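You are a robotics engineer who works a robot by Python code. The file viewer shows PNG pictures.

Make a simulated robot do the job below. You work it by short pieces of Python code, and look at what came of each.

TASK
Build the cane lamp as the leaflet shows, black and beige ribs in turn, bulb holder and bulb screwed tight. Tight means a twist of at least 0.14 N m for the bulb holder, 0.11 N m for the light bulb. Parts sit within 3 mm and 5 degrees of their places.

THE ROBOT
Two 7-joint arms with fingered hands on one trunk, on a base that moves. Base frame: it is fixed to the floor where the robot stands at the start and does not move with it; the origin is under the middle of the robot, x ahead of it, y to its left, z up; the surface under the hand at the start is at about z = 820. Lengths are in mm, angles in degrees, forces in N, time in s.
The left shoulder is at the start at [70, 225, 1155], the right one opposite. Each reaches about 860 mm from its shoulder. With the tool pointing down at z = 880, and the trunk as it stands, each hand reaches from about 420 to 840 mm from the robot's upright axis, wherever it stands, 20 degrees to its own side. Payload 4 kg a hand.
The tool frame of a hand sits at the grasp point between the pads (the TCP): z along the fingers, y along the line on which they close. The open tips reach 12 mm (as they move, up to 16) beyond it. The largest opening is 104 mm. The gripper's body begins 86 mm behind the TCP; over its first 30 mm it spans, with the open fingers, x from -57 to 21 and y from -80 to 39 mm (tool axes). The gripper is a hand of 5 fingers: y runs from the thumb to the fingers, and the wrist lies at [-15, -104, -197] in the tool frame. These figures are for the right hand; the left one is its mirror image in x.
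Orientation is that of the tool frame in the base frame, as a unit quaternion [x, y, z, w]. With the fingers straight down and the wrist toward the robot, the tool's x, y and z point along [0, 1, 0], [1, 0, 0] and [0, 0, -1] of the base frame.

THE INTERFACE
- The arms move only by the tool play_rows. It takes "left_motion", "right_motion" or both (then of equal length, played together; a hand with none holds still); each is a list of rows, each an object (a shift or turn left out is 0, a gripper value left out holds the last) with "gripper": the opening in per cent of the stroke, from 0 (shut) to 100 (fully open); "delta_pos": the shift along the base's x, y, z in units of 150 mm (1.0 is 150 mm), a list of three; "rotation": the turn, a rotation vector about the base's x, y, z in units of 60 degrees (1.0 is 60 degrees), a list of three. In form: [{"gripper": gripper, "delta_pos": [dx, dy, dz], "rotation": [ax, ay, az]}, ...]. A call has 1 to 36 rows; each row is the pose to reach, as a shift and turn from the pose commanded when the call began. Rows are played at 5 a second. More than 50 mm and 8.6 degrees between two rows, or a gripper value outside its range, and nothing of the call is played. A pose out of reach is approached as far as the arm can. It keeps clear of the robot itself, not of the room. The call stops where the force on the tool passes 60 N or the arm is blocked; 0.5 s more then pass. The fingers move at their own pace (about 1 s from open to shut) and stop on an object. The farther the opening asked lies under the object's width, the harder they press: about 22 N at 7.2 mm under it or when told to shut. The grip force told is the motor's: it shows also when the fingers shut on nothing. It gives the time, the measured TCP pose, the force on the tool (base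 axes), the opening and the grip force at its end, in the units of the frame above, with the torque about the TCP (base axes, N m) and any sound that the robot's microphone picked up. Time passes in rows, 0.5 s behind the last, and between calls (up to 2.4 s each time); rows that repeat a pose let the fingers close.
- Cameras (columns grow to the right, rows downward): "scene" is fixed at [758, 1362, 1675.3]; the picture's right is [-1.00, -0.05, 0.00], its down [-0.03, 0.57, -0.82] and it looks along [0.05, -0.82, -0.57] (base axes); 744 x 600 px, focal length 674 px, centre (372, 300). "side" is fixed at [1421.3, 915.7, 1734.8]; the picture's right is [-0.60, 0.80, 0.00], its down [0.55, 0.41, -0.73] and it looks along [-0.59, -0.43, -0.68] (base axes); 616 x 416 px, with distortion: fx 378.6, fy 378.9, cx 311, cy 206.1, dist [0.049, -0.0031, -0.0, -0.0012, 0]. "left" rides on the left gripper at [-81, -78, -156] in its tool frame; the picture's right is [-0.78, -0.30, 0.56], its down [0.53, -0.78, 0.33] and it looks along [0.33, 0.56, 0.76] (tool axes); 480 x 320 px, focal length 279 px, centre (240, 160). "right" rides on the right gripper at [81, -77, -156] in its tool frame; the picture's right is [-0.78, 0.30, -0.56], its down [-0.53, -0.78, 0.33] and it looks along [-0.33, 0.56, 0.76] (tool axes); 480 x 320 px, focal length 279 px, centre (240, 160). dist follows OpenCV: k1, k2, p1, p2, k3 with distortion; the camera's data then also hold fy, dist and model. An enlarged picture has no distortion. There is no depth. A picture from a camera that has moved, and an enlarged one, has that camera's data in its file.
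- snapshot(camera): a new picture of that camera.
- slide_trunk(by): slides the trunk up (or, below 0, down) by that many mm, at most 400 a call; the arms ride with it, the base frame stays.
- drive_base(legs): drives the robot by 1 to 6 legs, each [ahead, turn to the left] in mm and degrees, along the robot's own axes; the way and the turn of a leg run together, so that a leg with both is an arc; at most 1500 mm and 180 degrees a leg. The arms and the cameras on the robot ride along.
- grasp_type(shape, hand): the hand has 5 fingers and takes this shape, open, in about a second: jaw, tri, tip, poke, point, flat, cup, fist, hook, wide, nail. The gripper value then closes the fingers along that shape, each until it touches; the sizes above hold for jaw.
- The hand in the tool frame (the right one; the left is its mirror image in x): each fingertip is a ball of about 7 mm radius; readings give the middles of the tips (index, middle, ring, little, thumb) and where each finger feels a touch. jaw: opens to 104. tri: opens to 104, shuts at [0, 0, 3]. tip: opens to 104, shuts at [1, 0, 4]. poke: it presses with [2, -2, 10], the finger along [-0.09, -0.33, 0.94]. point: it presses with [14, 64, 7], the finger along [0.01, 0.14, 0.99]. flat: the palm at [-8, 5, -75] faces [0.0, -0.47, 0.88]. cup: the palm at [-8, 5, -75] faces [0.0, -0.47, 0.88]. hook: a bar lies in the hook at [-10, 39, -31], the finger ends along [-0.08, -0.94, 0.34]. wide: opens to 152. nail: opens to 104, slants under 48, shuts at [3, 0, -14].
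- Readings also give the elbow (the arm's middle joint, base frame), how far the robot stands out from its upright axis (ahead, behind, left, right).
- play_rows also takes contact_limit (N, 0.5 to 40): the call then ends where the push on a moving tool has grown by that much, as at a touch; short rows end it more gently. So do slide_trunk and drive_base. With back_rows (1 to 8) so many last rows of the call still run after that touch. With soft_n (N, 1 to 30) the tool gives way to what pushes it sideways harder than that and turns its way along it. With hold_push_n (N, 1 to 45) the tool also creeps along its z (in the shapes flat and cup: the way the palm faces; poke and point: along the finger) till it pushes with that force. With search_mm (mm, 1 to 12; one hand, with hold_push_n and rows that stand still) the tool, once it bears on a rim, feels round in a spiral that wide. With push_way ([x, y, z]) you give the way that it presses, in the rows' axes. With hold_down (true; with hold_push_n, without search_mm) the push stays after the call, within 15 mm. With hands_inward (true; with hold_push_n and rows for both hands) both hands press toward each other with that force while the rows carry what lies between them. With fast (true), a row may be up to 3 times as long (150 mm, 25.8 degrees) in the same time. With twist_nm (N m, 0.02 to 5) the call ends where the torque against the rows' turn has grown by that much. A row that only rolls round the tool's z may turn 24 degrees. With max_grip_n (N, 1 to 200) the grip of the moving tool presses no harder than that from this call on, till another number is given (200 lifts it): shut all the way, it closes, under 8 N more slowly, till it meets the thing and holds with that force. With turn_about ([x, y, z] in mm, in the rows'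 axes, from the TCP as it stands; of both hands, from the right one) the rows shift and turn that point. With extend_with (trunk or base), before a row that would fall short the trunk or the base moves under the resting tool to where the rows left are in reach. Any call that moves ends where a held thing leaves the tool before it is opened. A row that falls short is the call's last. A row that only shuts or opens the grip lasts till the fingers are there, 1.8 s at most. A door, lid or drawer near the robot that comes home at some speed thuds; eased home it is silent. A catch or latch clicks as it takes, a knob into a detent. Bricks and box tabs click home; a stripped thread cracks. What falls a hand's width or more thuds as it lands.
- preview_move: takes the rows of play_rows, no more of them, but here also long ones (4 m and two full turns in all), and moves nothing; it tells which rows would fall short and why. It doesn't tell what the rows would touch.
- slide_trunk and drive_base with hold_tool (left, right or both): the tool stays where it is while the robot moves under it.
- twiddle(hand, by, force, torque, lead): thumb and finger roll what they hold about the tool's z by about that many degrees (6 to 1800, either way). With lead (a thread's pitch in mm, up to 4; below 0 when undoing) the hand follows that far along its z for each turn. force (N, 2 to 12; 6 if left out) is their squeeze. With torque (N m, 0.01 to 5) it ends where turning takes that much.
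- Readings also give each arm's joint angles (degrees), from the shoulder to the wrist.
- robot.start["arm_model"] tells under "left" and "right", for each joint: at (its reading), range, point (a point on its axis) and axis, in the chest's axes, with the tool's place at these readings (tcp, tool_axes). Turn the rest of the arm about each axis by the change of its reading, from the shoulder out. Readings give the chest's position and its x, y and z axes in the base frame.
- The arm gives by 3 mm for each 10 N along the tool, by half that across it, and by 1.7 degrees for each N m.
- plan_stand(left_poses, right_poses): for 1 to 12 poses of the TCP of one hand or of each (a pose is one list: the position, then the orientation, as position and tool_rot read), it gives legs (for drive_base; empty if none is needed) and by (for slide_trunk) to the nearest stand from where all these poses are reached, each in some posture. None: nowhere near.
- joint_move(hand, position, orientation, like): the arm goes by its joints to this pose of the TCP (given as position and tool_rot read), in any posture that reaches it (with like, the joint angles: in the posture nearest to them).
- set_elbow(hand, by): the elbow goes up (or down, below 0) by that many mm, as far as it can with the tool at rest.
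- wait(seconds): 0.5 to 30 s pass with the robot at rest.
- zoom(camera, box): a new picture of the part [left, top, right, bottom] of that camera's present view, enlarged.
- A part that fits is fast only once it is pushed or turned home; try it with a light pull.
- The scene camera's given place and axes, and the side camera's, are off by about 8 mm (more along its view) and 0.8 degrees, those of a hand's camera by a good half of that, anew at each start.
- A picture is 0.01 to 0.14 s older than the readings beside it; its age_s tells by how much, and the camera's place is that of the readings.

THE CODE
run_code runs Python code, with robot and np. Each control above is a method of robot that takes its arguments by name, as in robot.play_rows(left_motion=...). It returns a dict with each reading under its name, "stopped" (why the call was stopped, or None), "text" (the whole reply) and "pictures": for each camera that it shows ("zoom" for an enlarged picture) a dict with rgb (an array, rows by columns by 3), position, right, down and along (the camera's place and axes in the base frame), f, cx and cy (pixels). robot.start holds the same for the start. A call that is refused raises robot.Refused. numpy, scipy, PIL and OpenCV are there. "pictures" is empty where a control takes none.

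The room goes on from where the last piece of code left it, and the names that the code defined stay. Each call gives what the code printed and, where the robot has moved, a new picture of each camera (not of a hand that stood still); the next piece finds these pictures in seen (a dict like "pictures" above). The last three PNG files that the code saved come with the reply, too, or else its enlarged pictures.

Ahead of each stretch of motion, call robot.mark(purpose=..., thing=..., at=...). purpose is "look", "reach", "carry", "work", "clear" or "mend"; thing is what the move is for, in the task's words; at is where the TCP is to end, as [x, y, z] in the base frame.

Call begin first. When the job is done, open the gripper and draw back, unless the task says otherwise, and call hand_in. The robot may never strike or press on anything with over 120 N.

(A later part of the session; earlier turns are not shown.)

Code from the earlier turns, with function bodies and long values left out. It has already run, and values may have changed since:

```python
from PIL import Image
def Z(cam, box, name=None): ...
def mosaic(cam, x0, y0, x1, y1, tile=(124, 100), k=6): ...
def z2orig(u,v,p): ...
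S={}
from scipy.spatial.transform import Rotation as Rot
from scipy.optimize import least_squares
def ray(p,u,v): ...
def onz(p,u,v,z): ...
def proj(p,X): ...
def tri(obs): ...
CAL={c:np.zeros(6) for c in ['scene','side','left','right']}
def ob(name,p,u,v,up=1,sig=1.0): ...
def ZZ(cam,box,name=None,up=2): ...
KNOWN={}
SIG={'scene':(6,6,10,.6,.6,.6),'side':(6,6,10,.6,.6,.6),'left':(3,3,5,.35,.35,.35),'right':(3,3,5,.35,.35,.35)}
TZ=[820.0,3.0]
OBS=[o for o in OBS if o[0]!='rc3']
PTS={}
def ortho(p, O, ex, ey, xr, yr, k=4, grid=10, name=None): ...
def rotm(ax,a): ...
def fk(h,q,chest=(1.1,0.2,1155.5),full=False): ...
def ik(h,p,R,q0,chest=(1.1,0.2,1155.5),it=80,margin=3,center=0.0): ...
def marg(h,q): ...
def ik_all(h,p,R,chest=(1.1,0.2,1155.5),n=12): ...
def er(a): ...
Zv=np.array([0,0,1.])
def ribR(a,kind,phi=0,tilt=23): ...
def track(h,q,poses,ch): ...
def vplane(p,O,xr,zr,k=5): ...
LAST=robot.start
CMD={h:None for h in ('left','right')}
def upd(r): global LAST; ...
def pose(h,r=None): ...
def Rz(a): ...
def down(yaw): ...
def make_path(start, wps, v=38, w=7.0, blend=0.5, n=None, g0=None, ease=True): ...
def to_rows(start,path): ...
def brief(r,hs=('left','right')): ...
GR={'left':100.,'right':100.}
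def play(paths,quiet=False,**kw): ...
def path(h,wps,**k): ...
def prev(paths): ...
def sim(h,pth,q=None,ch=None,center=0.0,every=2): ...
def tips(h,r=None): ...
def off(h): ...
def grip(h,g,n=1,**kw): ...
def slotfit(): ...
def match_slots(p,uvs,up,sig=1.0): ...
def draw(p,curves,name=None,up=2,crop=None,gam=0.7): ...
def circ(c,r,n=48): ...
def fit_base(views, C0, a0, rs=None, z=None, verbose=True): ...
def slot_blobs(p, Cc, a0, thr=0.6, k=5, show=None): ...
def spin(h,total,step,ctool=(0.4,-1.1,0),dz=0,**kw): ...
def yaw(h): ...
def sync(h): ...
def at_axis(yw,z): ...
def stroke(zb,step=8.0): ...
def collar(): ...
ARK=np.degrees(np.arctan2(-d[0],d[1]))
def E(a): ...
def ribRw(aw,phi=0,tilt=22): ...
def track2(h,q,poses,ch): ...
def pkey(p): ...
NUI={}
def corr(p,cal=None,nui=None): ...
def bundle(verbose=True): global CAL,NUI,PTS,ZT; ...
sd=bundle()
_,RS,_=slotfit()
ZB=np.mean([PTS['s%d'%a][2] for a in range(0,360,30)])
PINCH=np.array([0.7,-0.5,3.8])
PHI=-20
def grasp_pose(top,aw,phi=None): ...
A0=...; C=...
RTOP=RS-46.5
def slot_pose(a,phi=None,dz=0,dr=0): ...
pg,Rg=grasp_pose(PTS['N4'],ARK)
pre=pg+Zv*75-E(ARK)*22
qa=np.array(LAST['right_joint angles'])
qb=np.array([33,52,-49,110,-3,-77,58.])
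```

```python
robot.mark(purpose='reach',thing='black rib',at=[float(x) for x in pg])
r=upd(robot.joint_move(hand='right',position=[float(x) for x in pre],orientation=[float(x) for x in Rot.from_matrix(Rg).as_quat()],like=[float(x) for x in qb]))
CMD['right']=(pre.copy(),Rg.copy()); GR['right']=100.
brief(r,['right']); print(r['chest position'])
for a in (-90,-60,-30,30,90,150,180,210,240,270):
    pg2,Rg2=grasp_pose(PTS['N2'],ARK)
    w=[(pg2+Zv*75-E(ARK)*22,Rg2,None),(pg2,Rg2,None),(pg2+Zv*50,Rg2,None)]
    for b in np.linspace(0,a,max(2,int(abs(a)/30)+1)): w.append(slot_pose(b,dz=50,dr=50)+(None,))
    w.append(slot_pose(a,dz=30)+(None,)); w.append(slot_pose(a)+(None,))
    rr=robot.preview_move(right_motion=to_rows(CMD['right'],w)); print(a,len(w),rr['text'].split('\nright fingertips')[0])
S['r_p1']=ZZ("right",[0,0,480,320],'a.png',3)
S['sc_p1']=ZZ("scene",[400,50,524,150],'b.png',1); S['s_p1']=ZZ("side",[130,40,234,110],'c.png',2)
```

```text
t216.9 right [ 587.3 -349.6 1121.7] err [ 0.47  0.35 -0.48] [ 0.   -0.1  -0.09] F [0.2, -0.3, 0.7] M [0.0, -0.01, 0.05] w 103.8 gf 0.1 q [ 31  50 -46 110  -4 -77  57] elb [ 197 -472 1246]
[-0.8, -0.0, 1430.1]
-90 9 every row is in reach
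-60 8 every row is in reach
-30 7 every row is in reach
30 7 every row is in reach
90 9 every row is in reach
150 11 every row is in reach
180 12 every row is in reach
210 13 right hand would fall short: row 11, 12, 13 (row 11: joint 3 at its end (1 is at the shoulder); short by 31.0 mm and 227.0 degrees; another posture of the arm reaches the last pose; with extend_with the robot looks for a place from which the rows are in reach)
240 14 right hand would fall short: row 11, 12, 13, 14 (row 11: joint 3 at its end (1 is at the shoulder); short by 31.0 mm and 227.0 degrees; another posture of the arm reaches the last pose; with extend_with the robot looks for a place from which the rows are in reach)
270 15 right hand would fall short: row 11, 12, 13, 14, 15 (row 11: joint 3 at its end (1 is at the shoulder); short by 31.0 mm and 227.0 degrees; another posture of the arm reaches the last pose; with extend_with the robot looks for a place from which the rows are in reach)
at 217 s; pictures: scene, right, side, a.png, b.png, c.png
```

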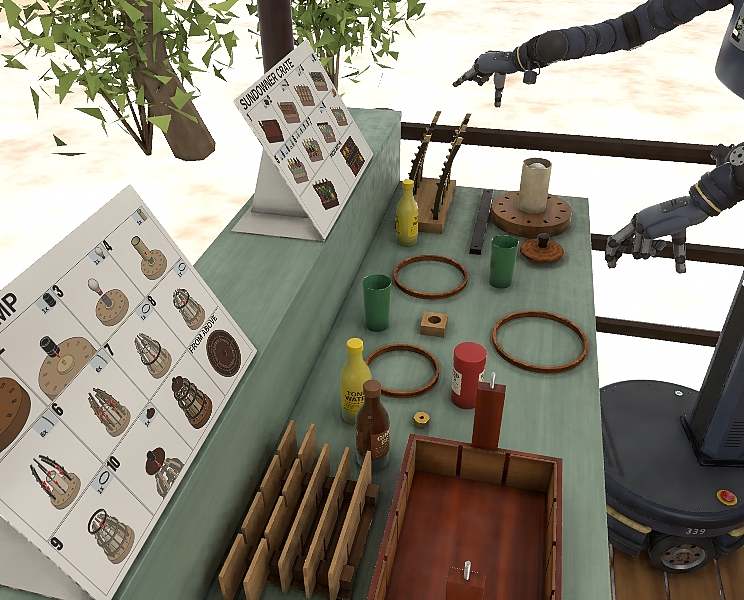

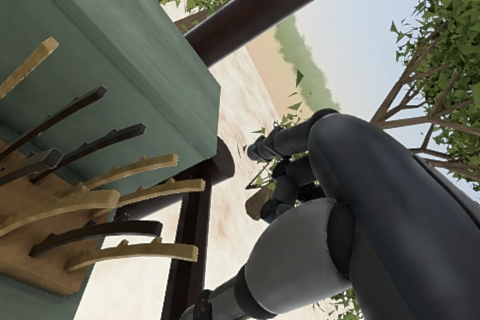

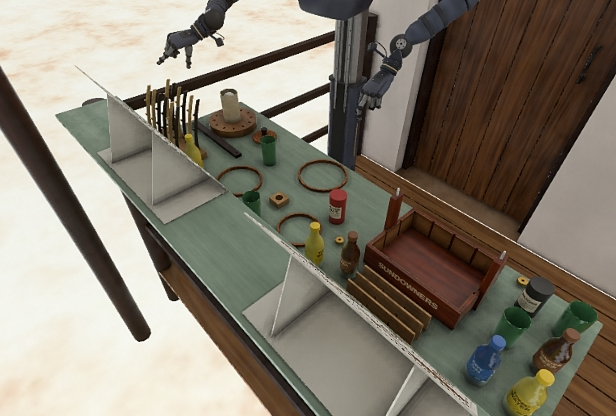

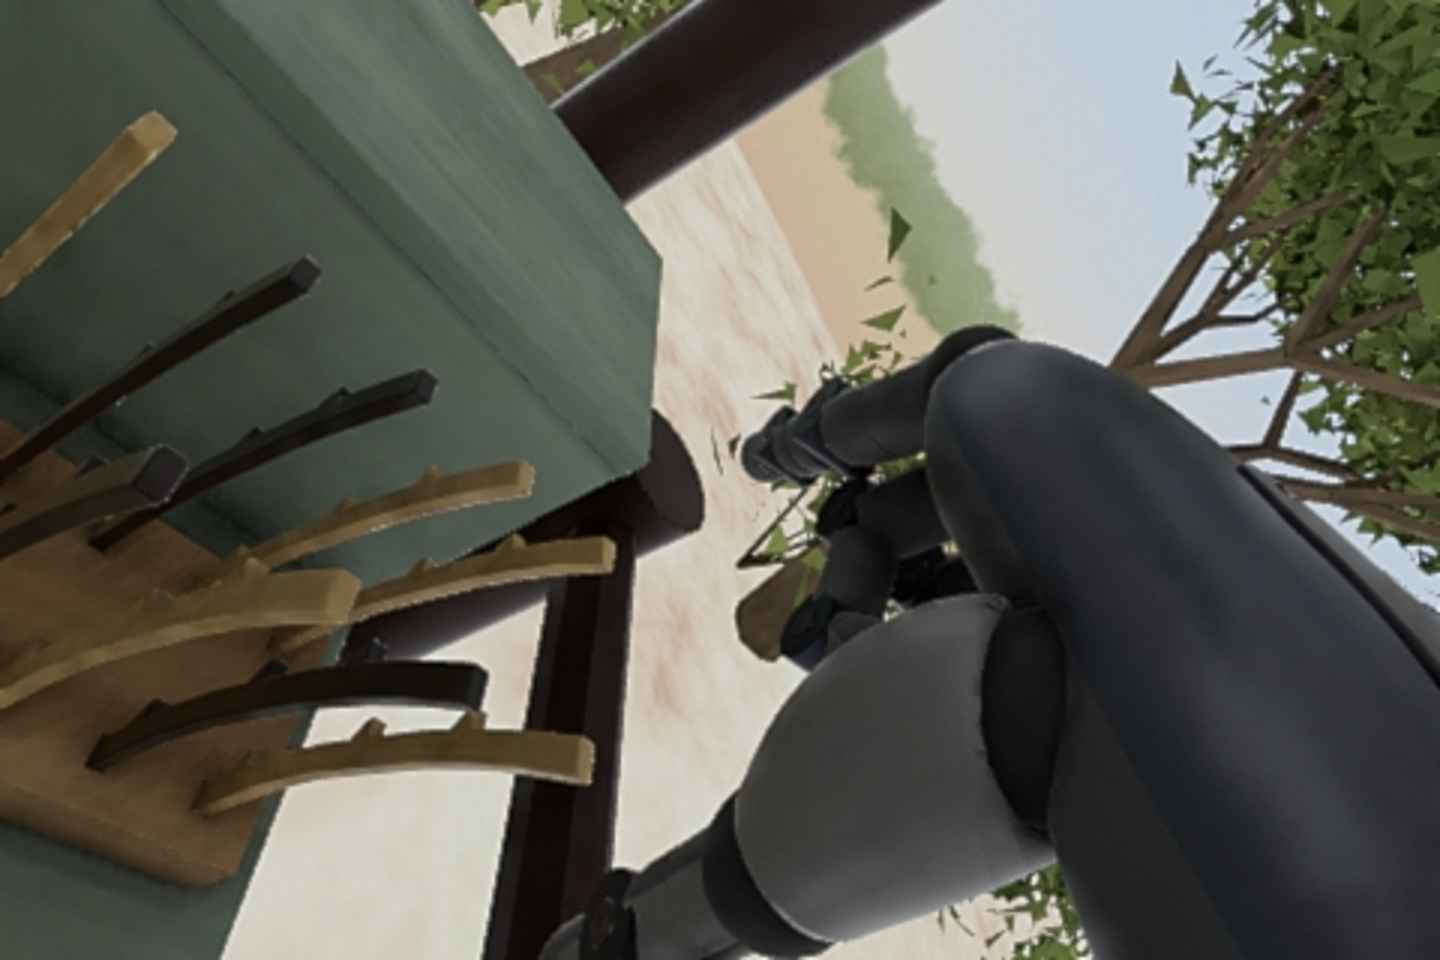

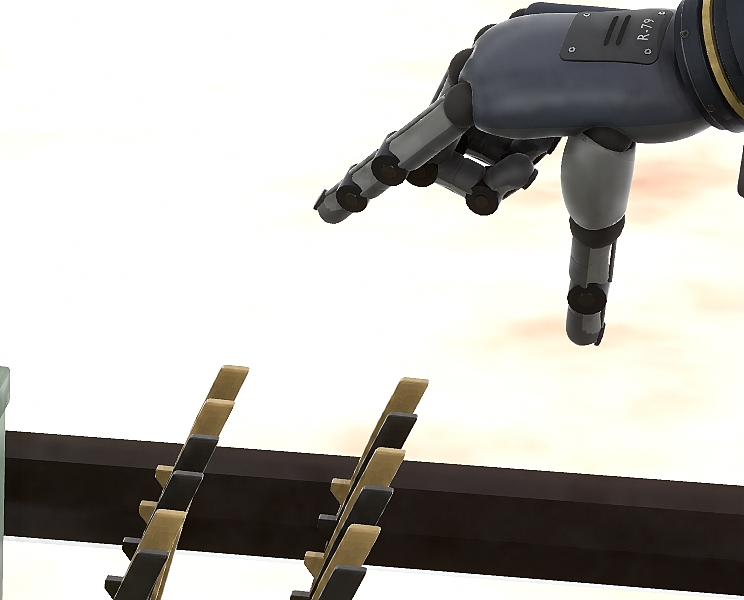

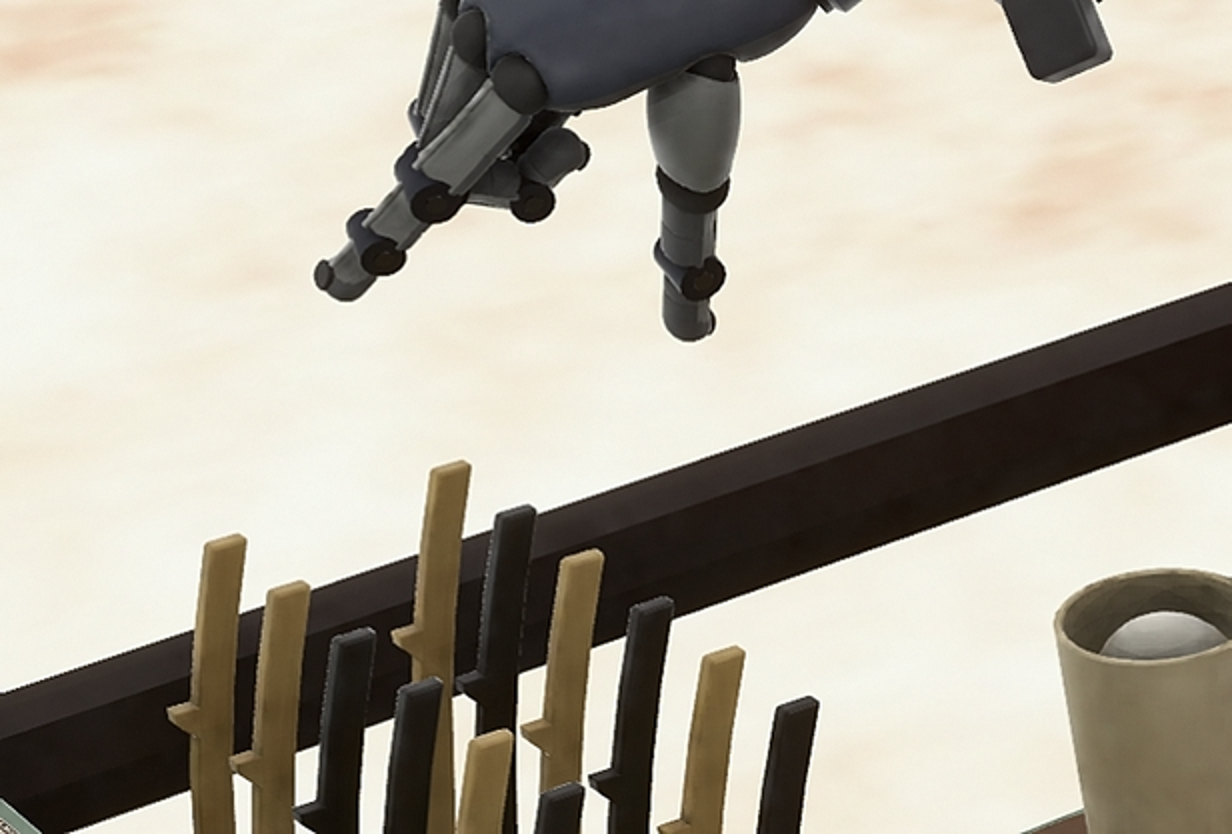

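```python
for n,uv in dict(F1=(155,132),F2=(305,273),F3=(427,387),F4=(525,478),F5=(608,554),N2=(160,473),N3=(343,594),N4=(478,688),N5=(585,759)).items(): ob(n,S['r_p1'],*uv,up=3,sig=0.6)
p,R=pose('right'); print(LAST['right_fingertips'])
KNOWN['ri1']=(p+R@np.array([0,58.2,3.0]),0.8);KNOWN['rt1']=(p+R@np.array([0.3,-59.2,2.0]),0.8)
ob('ri1',S['sc_p1'],333,208,sig=1.5);ob('rt1',S['sc_p1'],583,329,sig=1.5);ob('ri1',S['s_p1'],344,277,2,1.2);ob('rt1',S['s_p1'],686,317,2,1.2)
for n,uv in dict(N5=(414,380),N4=(403,415),N3=(390,450),N2=(378,488),N1=(365,527),N0=(350,567),F5=(235,368),F4=(220,402),F3=(204,438),F2=(188,474),F1=(171,512),F0=(153,552)).items(): ob(n,S['sc_p1'],*uv,sig=1.0)
sd=bundle(); _,RS,_=slotfit(); ZB=np.mean([PTS['s%d'%a][2] for a in range(0,360,30)])
for n in ['N%d'%i for i in range(6)]+['F%d'%i for i in range(6)]+['ri1','rt1']: print(n,PTS[n],sd[n])
print(KNOWN['ri1'],KNOWN['rt1'])
```

```text
[[0.4, 58.1, 1.8], [-9.4, -3.9, -46.8], [-24.0, -6.7, -55.4], [-35.8, -8.2, -62.2], [0.6, -59.7, 1.5]]
cost 43.76303844988276 n 454 zt 819.4889832855
scene [ 3.28 -1.05 -4.25 -0.25 -0.28  0.48] [2.42 1.88 2.5  0.07 0.09 0.08]
side [ 0.91  1.76 -0.77 -0.2   0.17 -0.49] [2.7  2.28 2.38 0.09 0.1  0.06]
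left [-5.78  2.31 -1.51 -0.42  0.05  0.22] [1.07 1.06 0.95 0.18 0.2  0.16]
right [ 4.47 -1.64 12.16  0.13 -0.33 -0.56] [1.13 1.3  0.96 0.16 0.17 0.14]
   left [ 301.  -233.6 1080.1] [ 0.2   0.22  0.01 -0.1   0.06  0.03]
   left [ 319.5  251.9 1080.7] [-0.18  0.07 -0.22  0.02  0.02  0.02]
   left [ 526.7    4.9 1238.2] [-0.25 -0.17  0.18  0.03 -0.08 -0.03]
   right [ 409.3 -288.6 1256.3] [ 0.1   0.53 -0.11 -0.04 -0.   -0.08]
   right [ 409.4 -291.2 1527.7] [-0.33 -0.2  -0.4   0.   -0.12  0.01]
   right [ 495.7 -200.6 1202.6] [ 0.44 -0.39  0.73  0.05  0.07  0.01]
  res bs_c left [-0.98 -4.4 ]
  res lt1 left [-1.09  5.32]
slot circle [ 413.46 -252.58   80.5   -10.24] z 853.3156320527673 rms 0.13296132124132934
N0 [ 637.04 -180.87 1053.56] [0.6  0.94 0.61]
N1 [ 628.87 -224.01 1053.59] [0.6  0.86 0.6 ]
N2 [ 621.09 -266.95 1053.59] [0.6  0.86 0.6 ]
N3 [ 613.61 -310.78 1053.67] [0.63 0.91 0.61]
N4 [ 605.68 -353.61 1053.61] [0.65 0.92 0.62]
N5 [ 598.07 -396.73 1053.7 ] [0.68 1.11 0.63]
F0 [ 715.54 -194.82 1053.61] [0.64 0.99 0.62]
F1 [ 707.81 -238.   1053.66] [0.65 0.9  0.62]
F2 [ 699.95 -281.08 1053.58] [0.65 0.91 0.62]
F3 [ 692.13 -324.53 1053.44] [0.66 0.94 0.63]
F4 [ 684.47 -367.35 1053.63] [0.68 0.97 0.63]
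F5 [ 676.68 -410.56 1053.64] [0.7  1.01 0.64]
ri1 [ 640.74 -360.48 1141.21] [0.62 0.73 0.61]
rt1 [ 533.61 -340.21 1097.39] [0.6  0.72 0.59]
(array([ 641.19, -360.56, 1140.99]), 0.8) (array([ 534.02, -340.21, 1097.59]), 0.8)
at 217 s; pictures: none, as the robot has not moved
```

```python
ZTOP=np.mean([PTS['N%d'%i][2] for i in range(6)]); ZRK=PTS['rc1'][2]; print(ZTOP,ZRK,ZB)
Npts=np.array([PTS['N%d'%i] for i in range(6)]);Fpts=np.array([PTS['F%d'%i] for i in range(6)])
d=(Npts[0]-Npts[5])+(Fpts[0]-Fpts[5]); ARK=np.degrees(np.arctan2(-d[0],d[1])); print(ARK)
def dvec(aw,t=22): return np.sin(np.radians(t))*E(aw)-np.cos(np.radians(t))*Zv
pg,Rg=grasp_pose(PTS['N4'],ARK)
pl=path('right',[(pg-dvec(ARK)*35,Rg,36),(pg,Rg,36)],v=12,blend=0.3)
r=play({'right':pl}); print(r['right_fingertips'])
S['r_p2']=ZZ("right",[160,150,310,250],'a.png',2)
S['sc_p2']=ZZ("scene",[420,70,544,170],'b.png',1); S['s_p2']=ZZ("side",[130,50,234,120],'c.png',2)
```

```text
1053.6205787382717 846.776708143831 853.3156320527673
-10.22232478168376
t219.0 right [ 608.3 -353.6 1045.4] err [-0.88 -0.01 -0.93] [ 0.16 -0.12 -0.17] F [0.2, 0.2, -0.5] M [0.0, 0.01, 0.03] w 37.8 gf 0.0 q [ 29  45 -50  96 -11 -67  62] elb [ 201 -450 1222]
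    right joints allow a turn about the tool's z of: [160.0, -230.0]
[[-0.5, 25.9, 3.7], [-9.4, -3.9, -46.8], [-24.0, -6.7, -55.4], [-35.8, -8.2, -62.2], [0.5, -27.1, 2.8]]
at 219 s; pictures: scene, right, side, a.png, b.png, c.png
```

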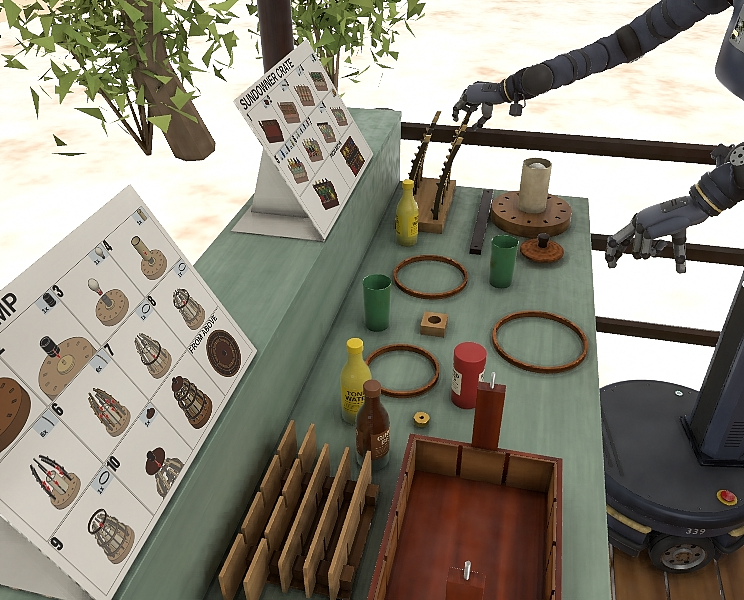

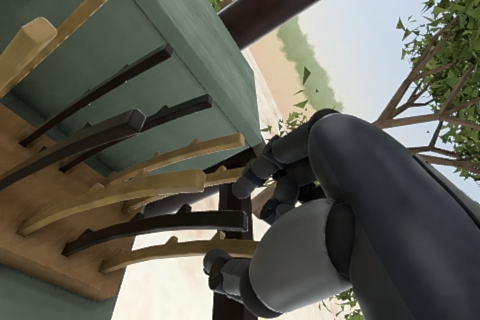

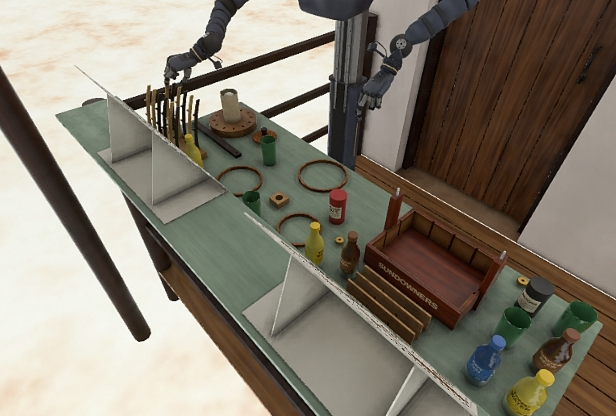

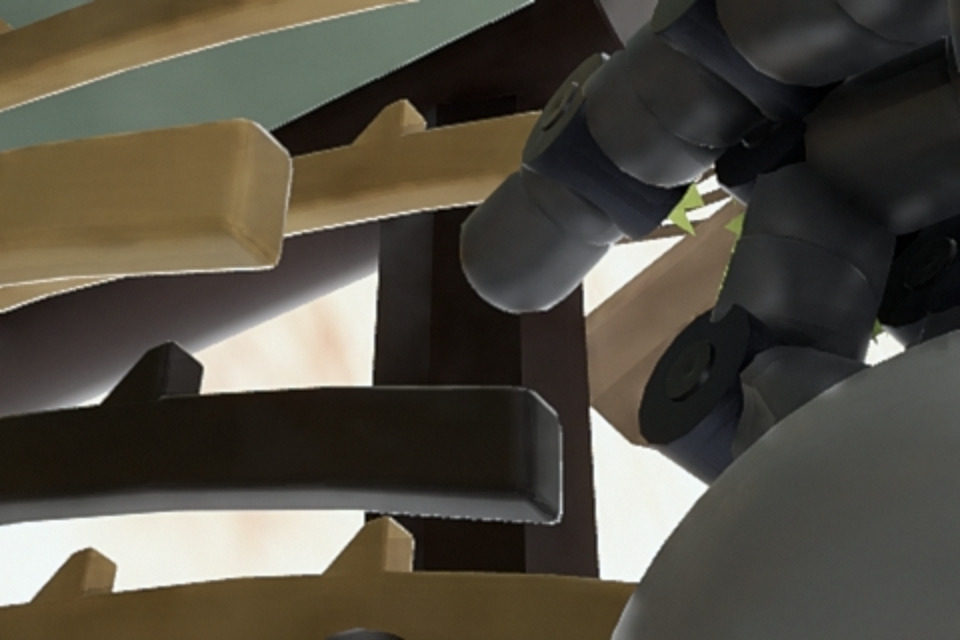

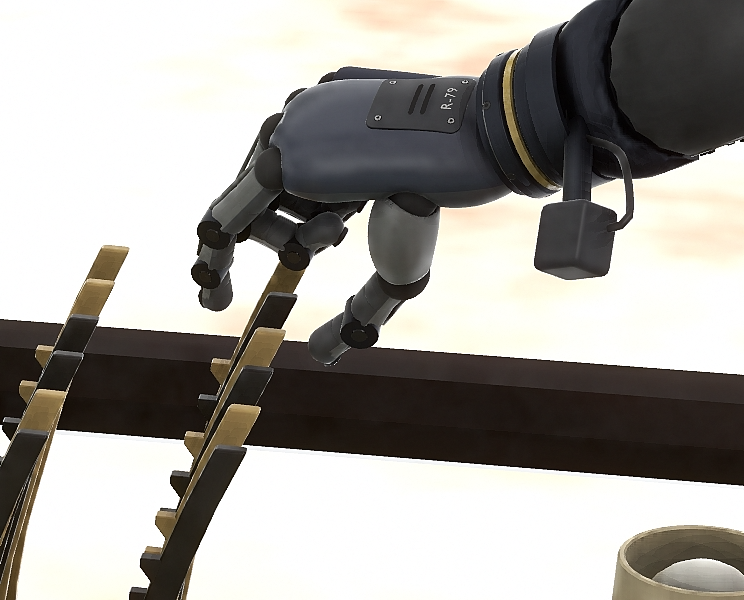

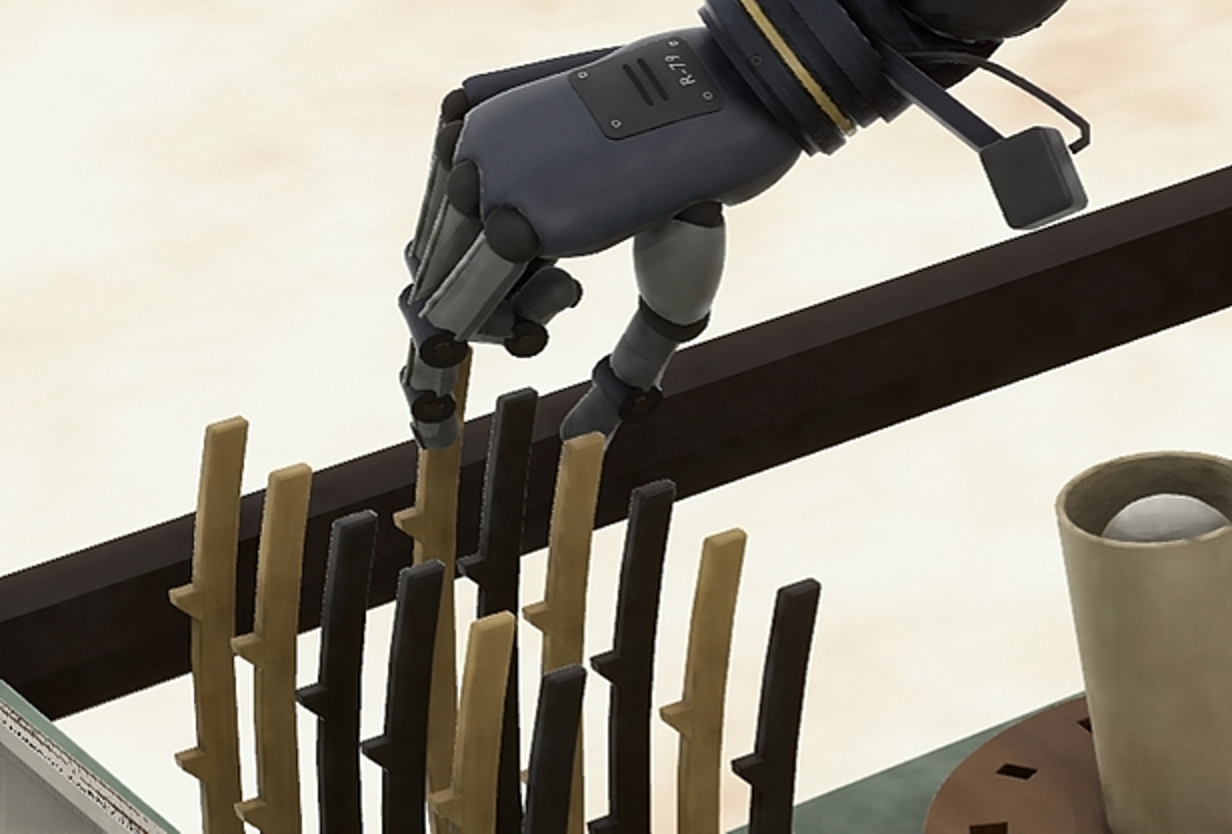

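```python
p,R=pose('right'); c=PTS['N4']+E(ARK)*4.4-Zv*11; print('rib centre in tool',R.T@(c-p))
r=grip('right',0,1,max_grip_n=12); print(r['right_fingertips'])
S['r_p3']=ZZ("right",[160,170,310,270],'a.png',2)
S['sc_p3']=ZZ("scene",[420,70,544,170],'b.png',1); S['s_p3']=ZZ("side",[130,50,234,120],'c.png',2)
```

```text
rib centre in tool [0.67 0.65 3.23]
t221.1 right [ 610.5 -354.3 1046.2] err [ 1.32 -0.71 -0.13] [ 0.14 -0.28 -0.14] F [1.8, 0.3, 0.3] M [-0.05, -0.07, 0.0] w 6.5 gf 12.2 q [ 29  45 -50  96 -11 -67  62] elb [ 201 -450 1222]
    left_mean force: [0.15, 0.13, -0.02]
    right_mean force: [0.54, -0.01, 0.46]
    right_touch: [[0.7, 4.6, 3.8], -, -, -, [0.2, -8.1, 1.3]]
    right joints allow a turn about the tool's z of: [160.0, -230.0]
[[1.7, 7.9, 4.5], [-8.9, -3.9, -52.3], [-24.6, -6.4, -60.1], [-35.8, -8.5, -66.0], [-0.2, -14.4, 2.2]]
at 221 s; pictures: scene, right, side, a.png, b.png, c.png
```

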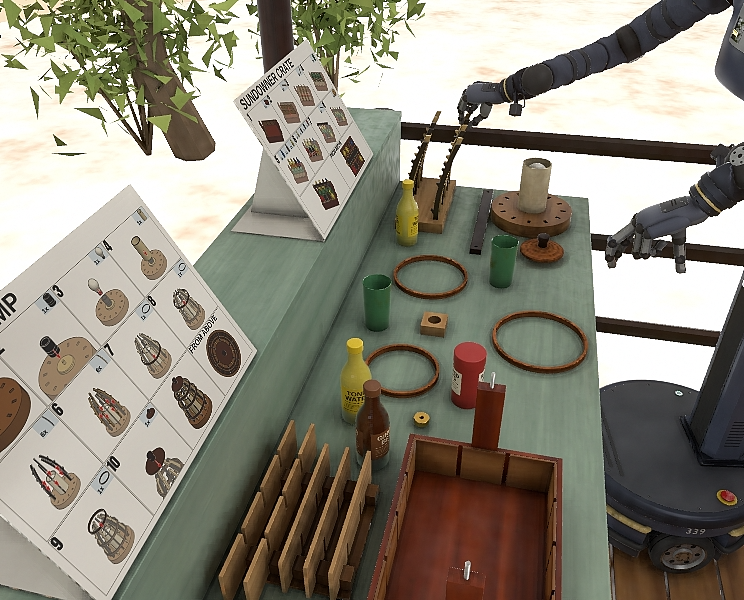

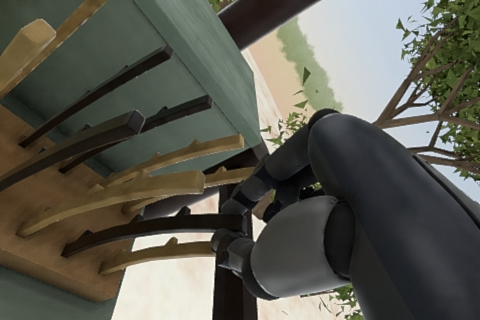

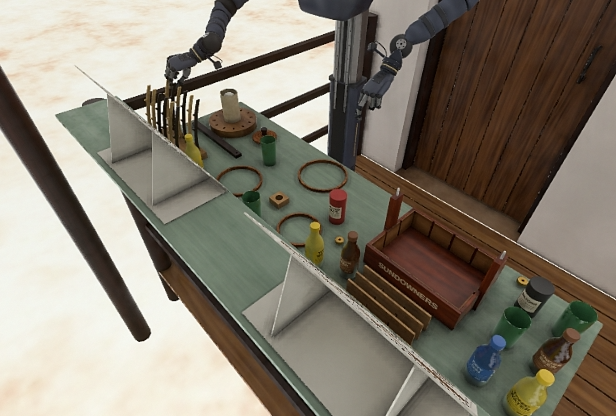

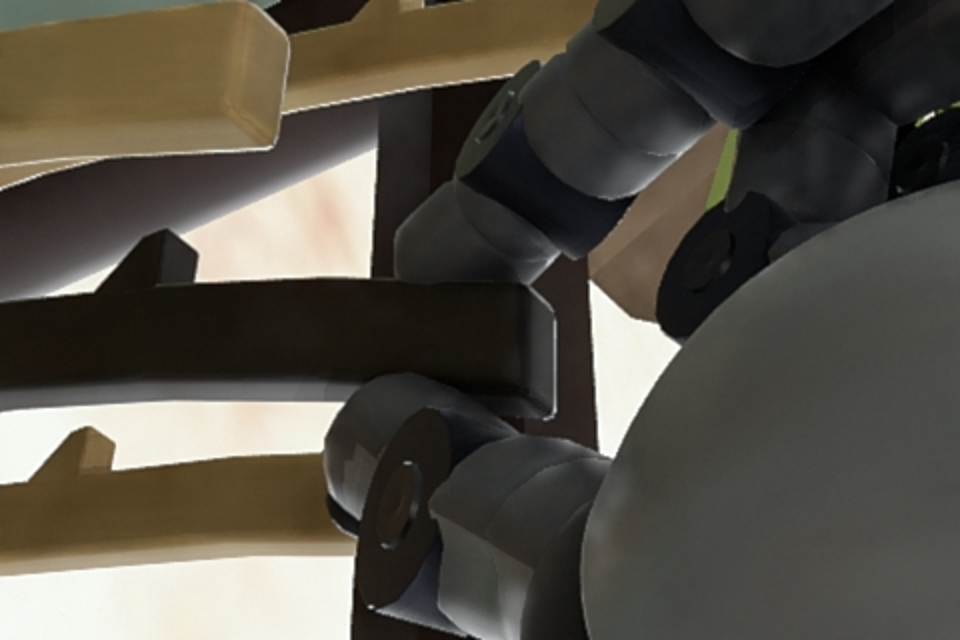

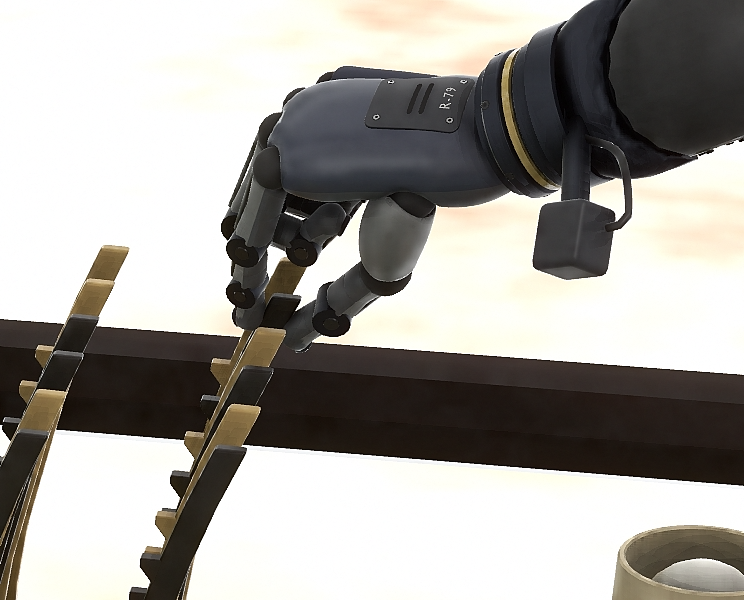

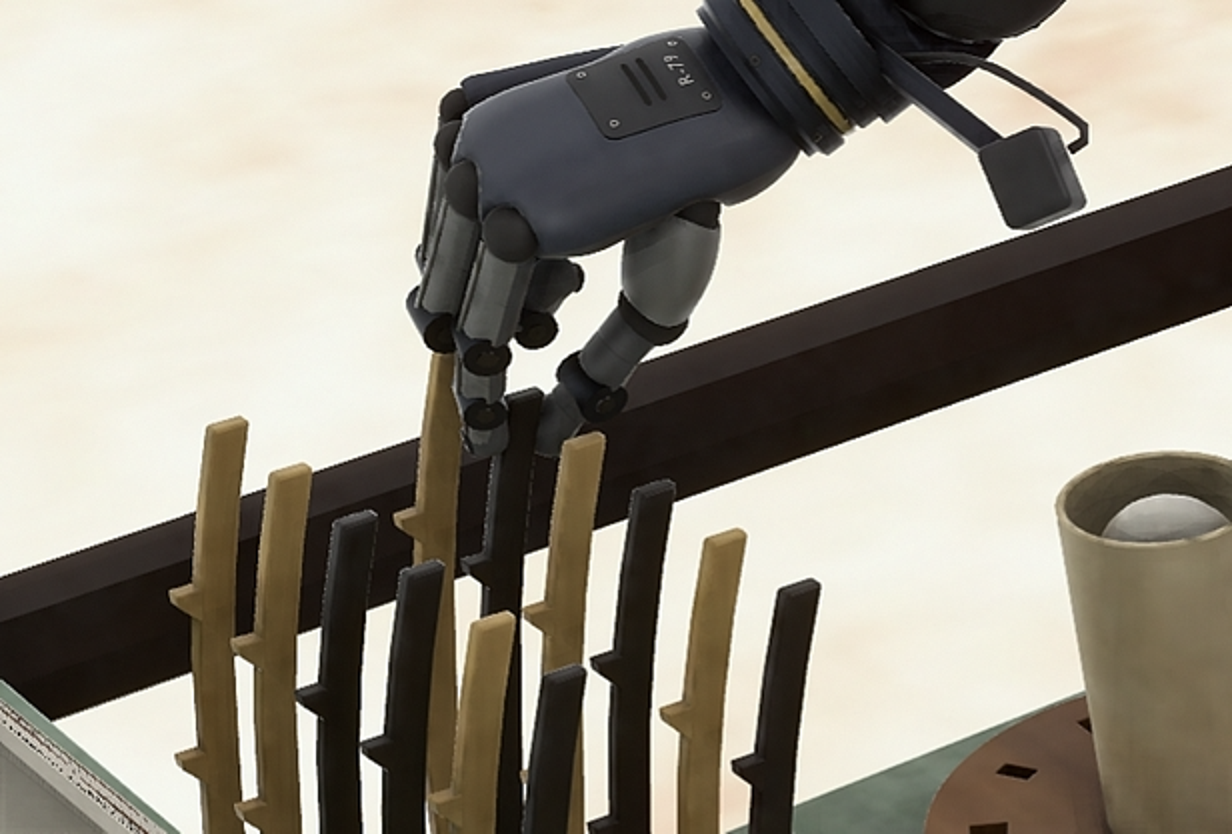

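```python
robot.mark(purpose='carry',thing='black rib',at=[float(x) for x in slot_pose(-30)[0]])
G0=pose('right'); p0,Rg=CMD['right']
S['r_p3f']=ZZ("right",[20,200,140,280])
r=play({'right':path('right',[(p0+Zv*45,Rg)],v=9)})
S['r_p4']=ZZ("right",[20,200,140,280],'a.png',2)
S['r_p4f']=ZZ("right",[0,120,300,320],'b.png',3)
S['sc_p4']=ZZ("scene",[400,110,524,210],'c.png',1)
```

```text
t223.0 right [ 608.1 -353.5 1090.2] err [-1.08  0.09 -1.13] [ 0.16 -0.12 -0.17] F [0.4, -0.5, 0.5] M [0.01, -0.03, 0.02] w 6.9 gf 12.3 q [ 31  47 -47 102  -6 -71  58] elb [ 206 -456 1237]
    right_touch: [[1.5, 2.7, 4.1], -, -, -, [0.0, -9.5, 2.1]]
    right joints allow a turn about the tool's z of: [170.0, -230.0]
at 223 s; pictures: scene, right, side, a.png, b.png, c.png
```

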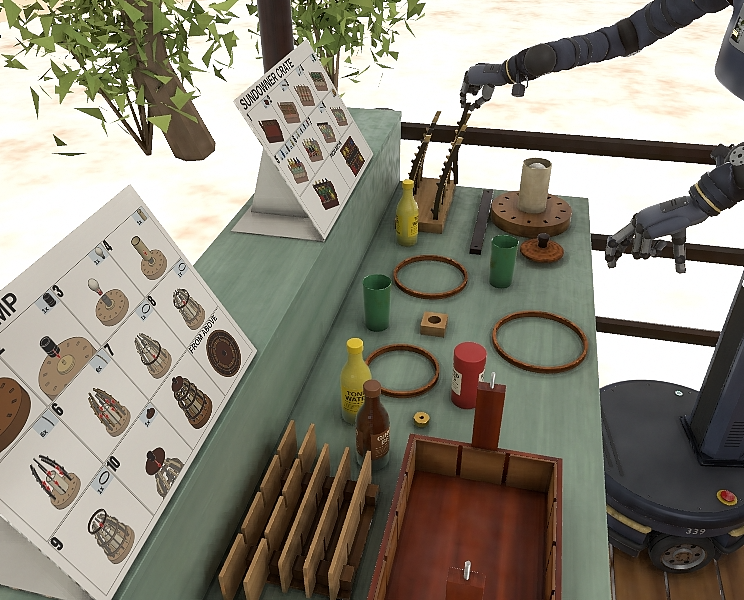

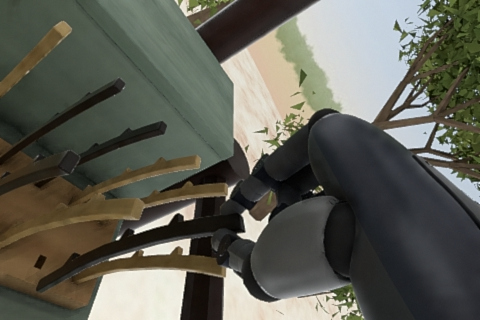

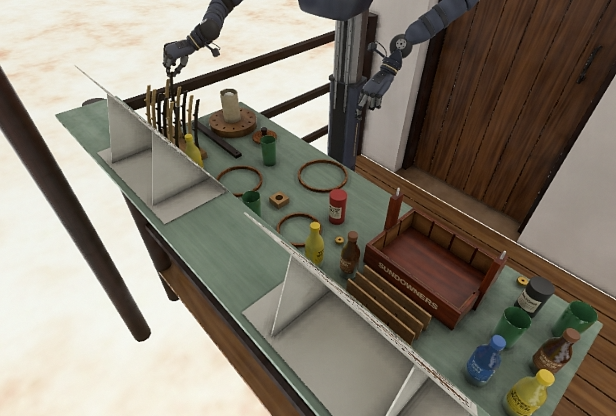

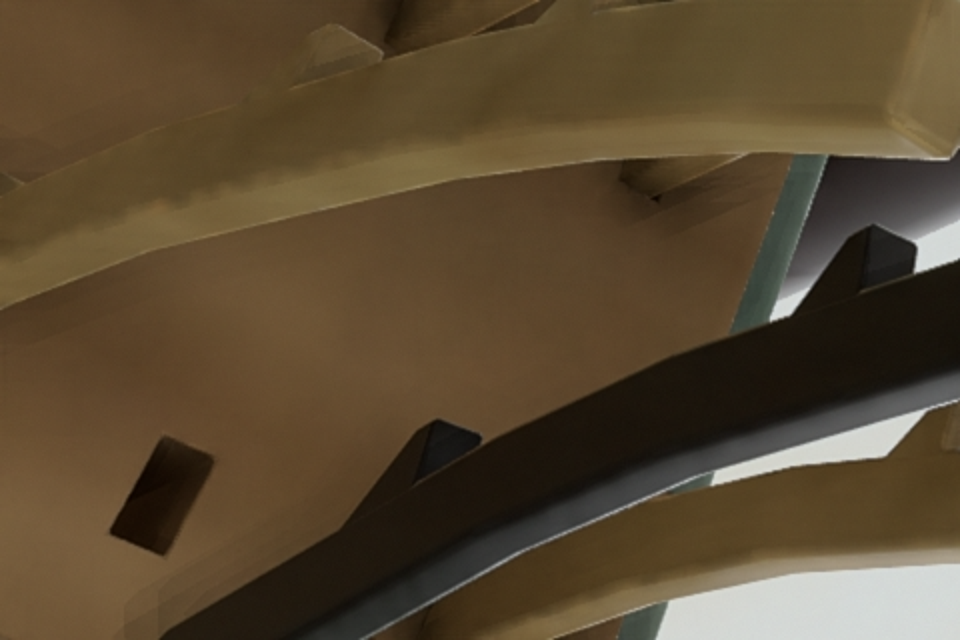

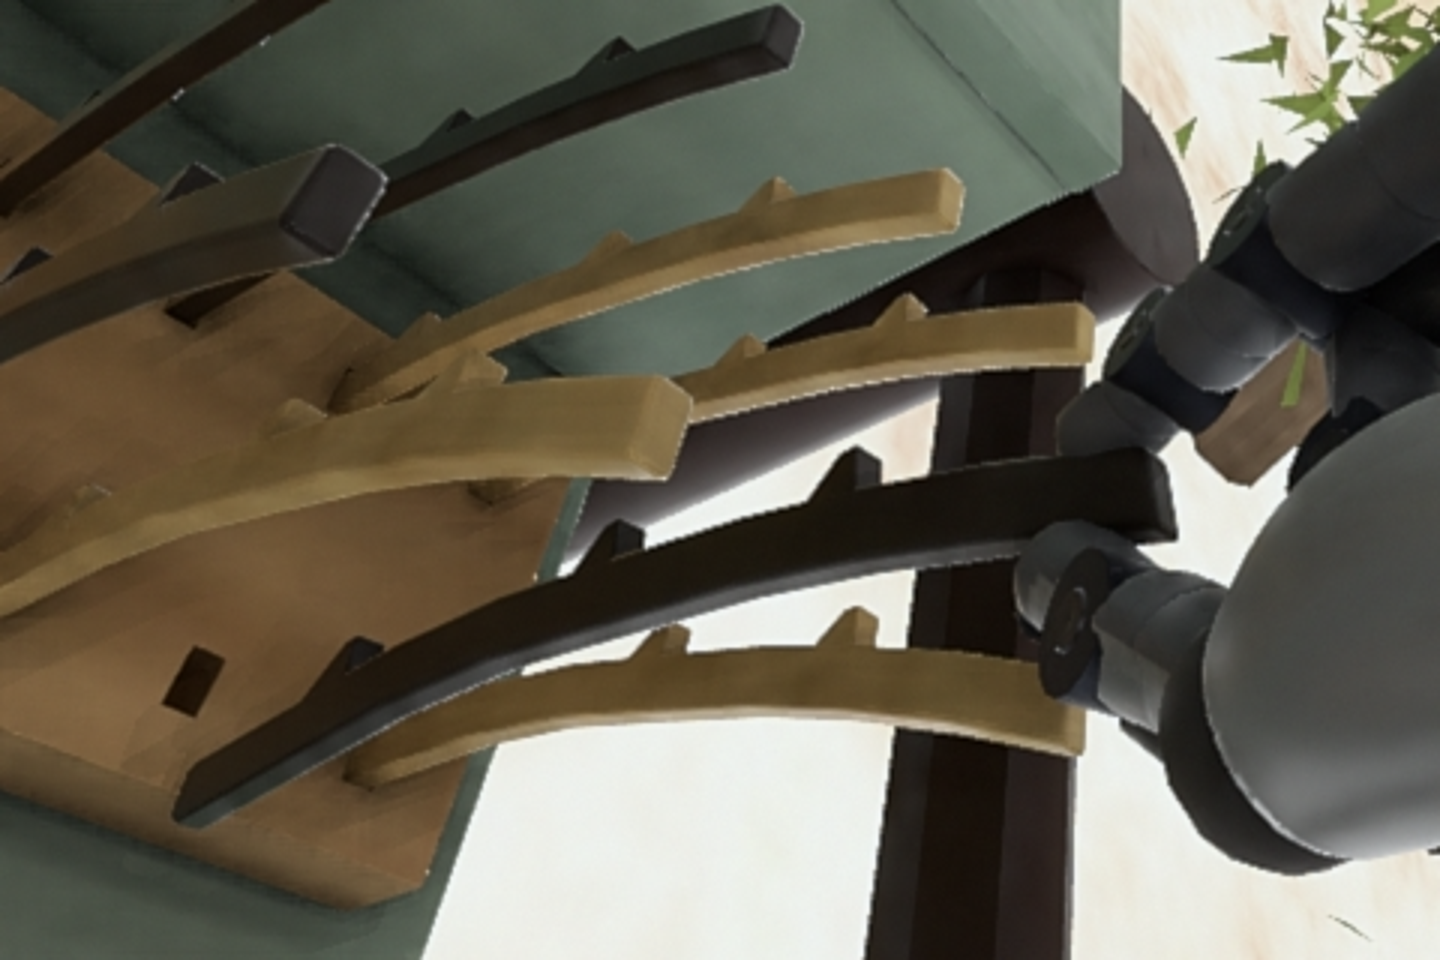

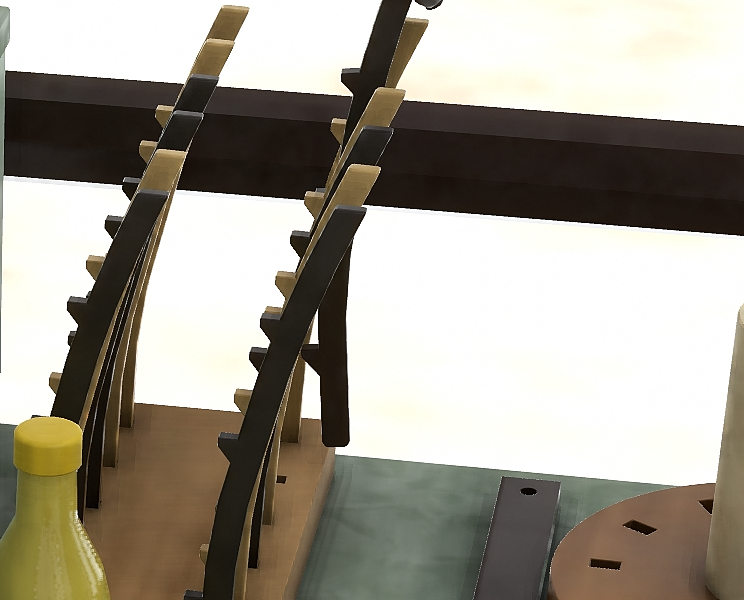

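```python
ex,ey=E(ARK),E(ARK+90)
S['sc_p4b']=ZZ("scene",[400,135,524,235]); S['sc_p4c']=ZZ("scene",[410,80,534,180])
i1=ortho(S['sc_p4b'],PTS['N0']*[1,1,0]+ey*3,ex,Zv,(-15,65),(840,950),9,grid=5)
i2=ortho(S['sc_p4b'],PTS['N0']*[1,1,0]+ey*3,ex,Zv,(-15,65),(950,1060),9,grid=5)
i3=ortho(S['sc_p4'],PTS['N4']*[1,1,0]+ey*3,ex,Zv,(0,50),(860,970),9,grid=5)
Image.fromarray(np.hstack([i1,i2,i3])).save('a.png')
```

```text
at 223 s; pictures: a.png
```

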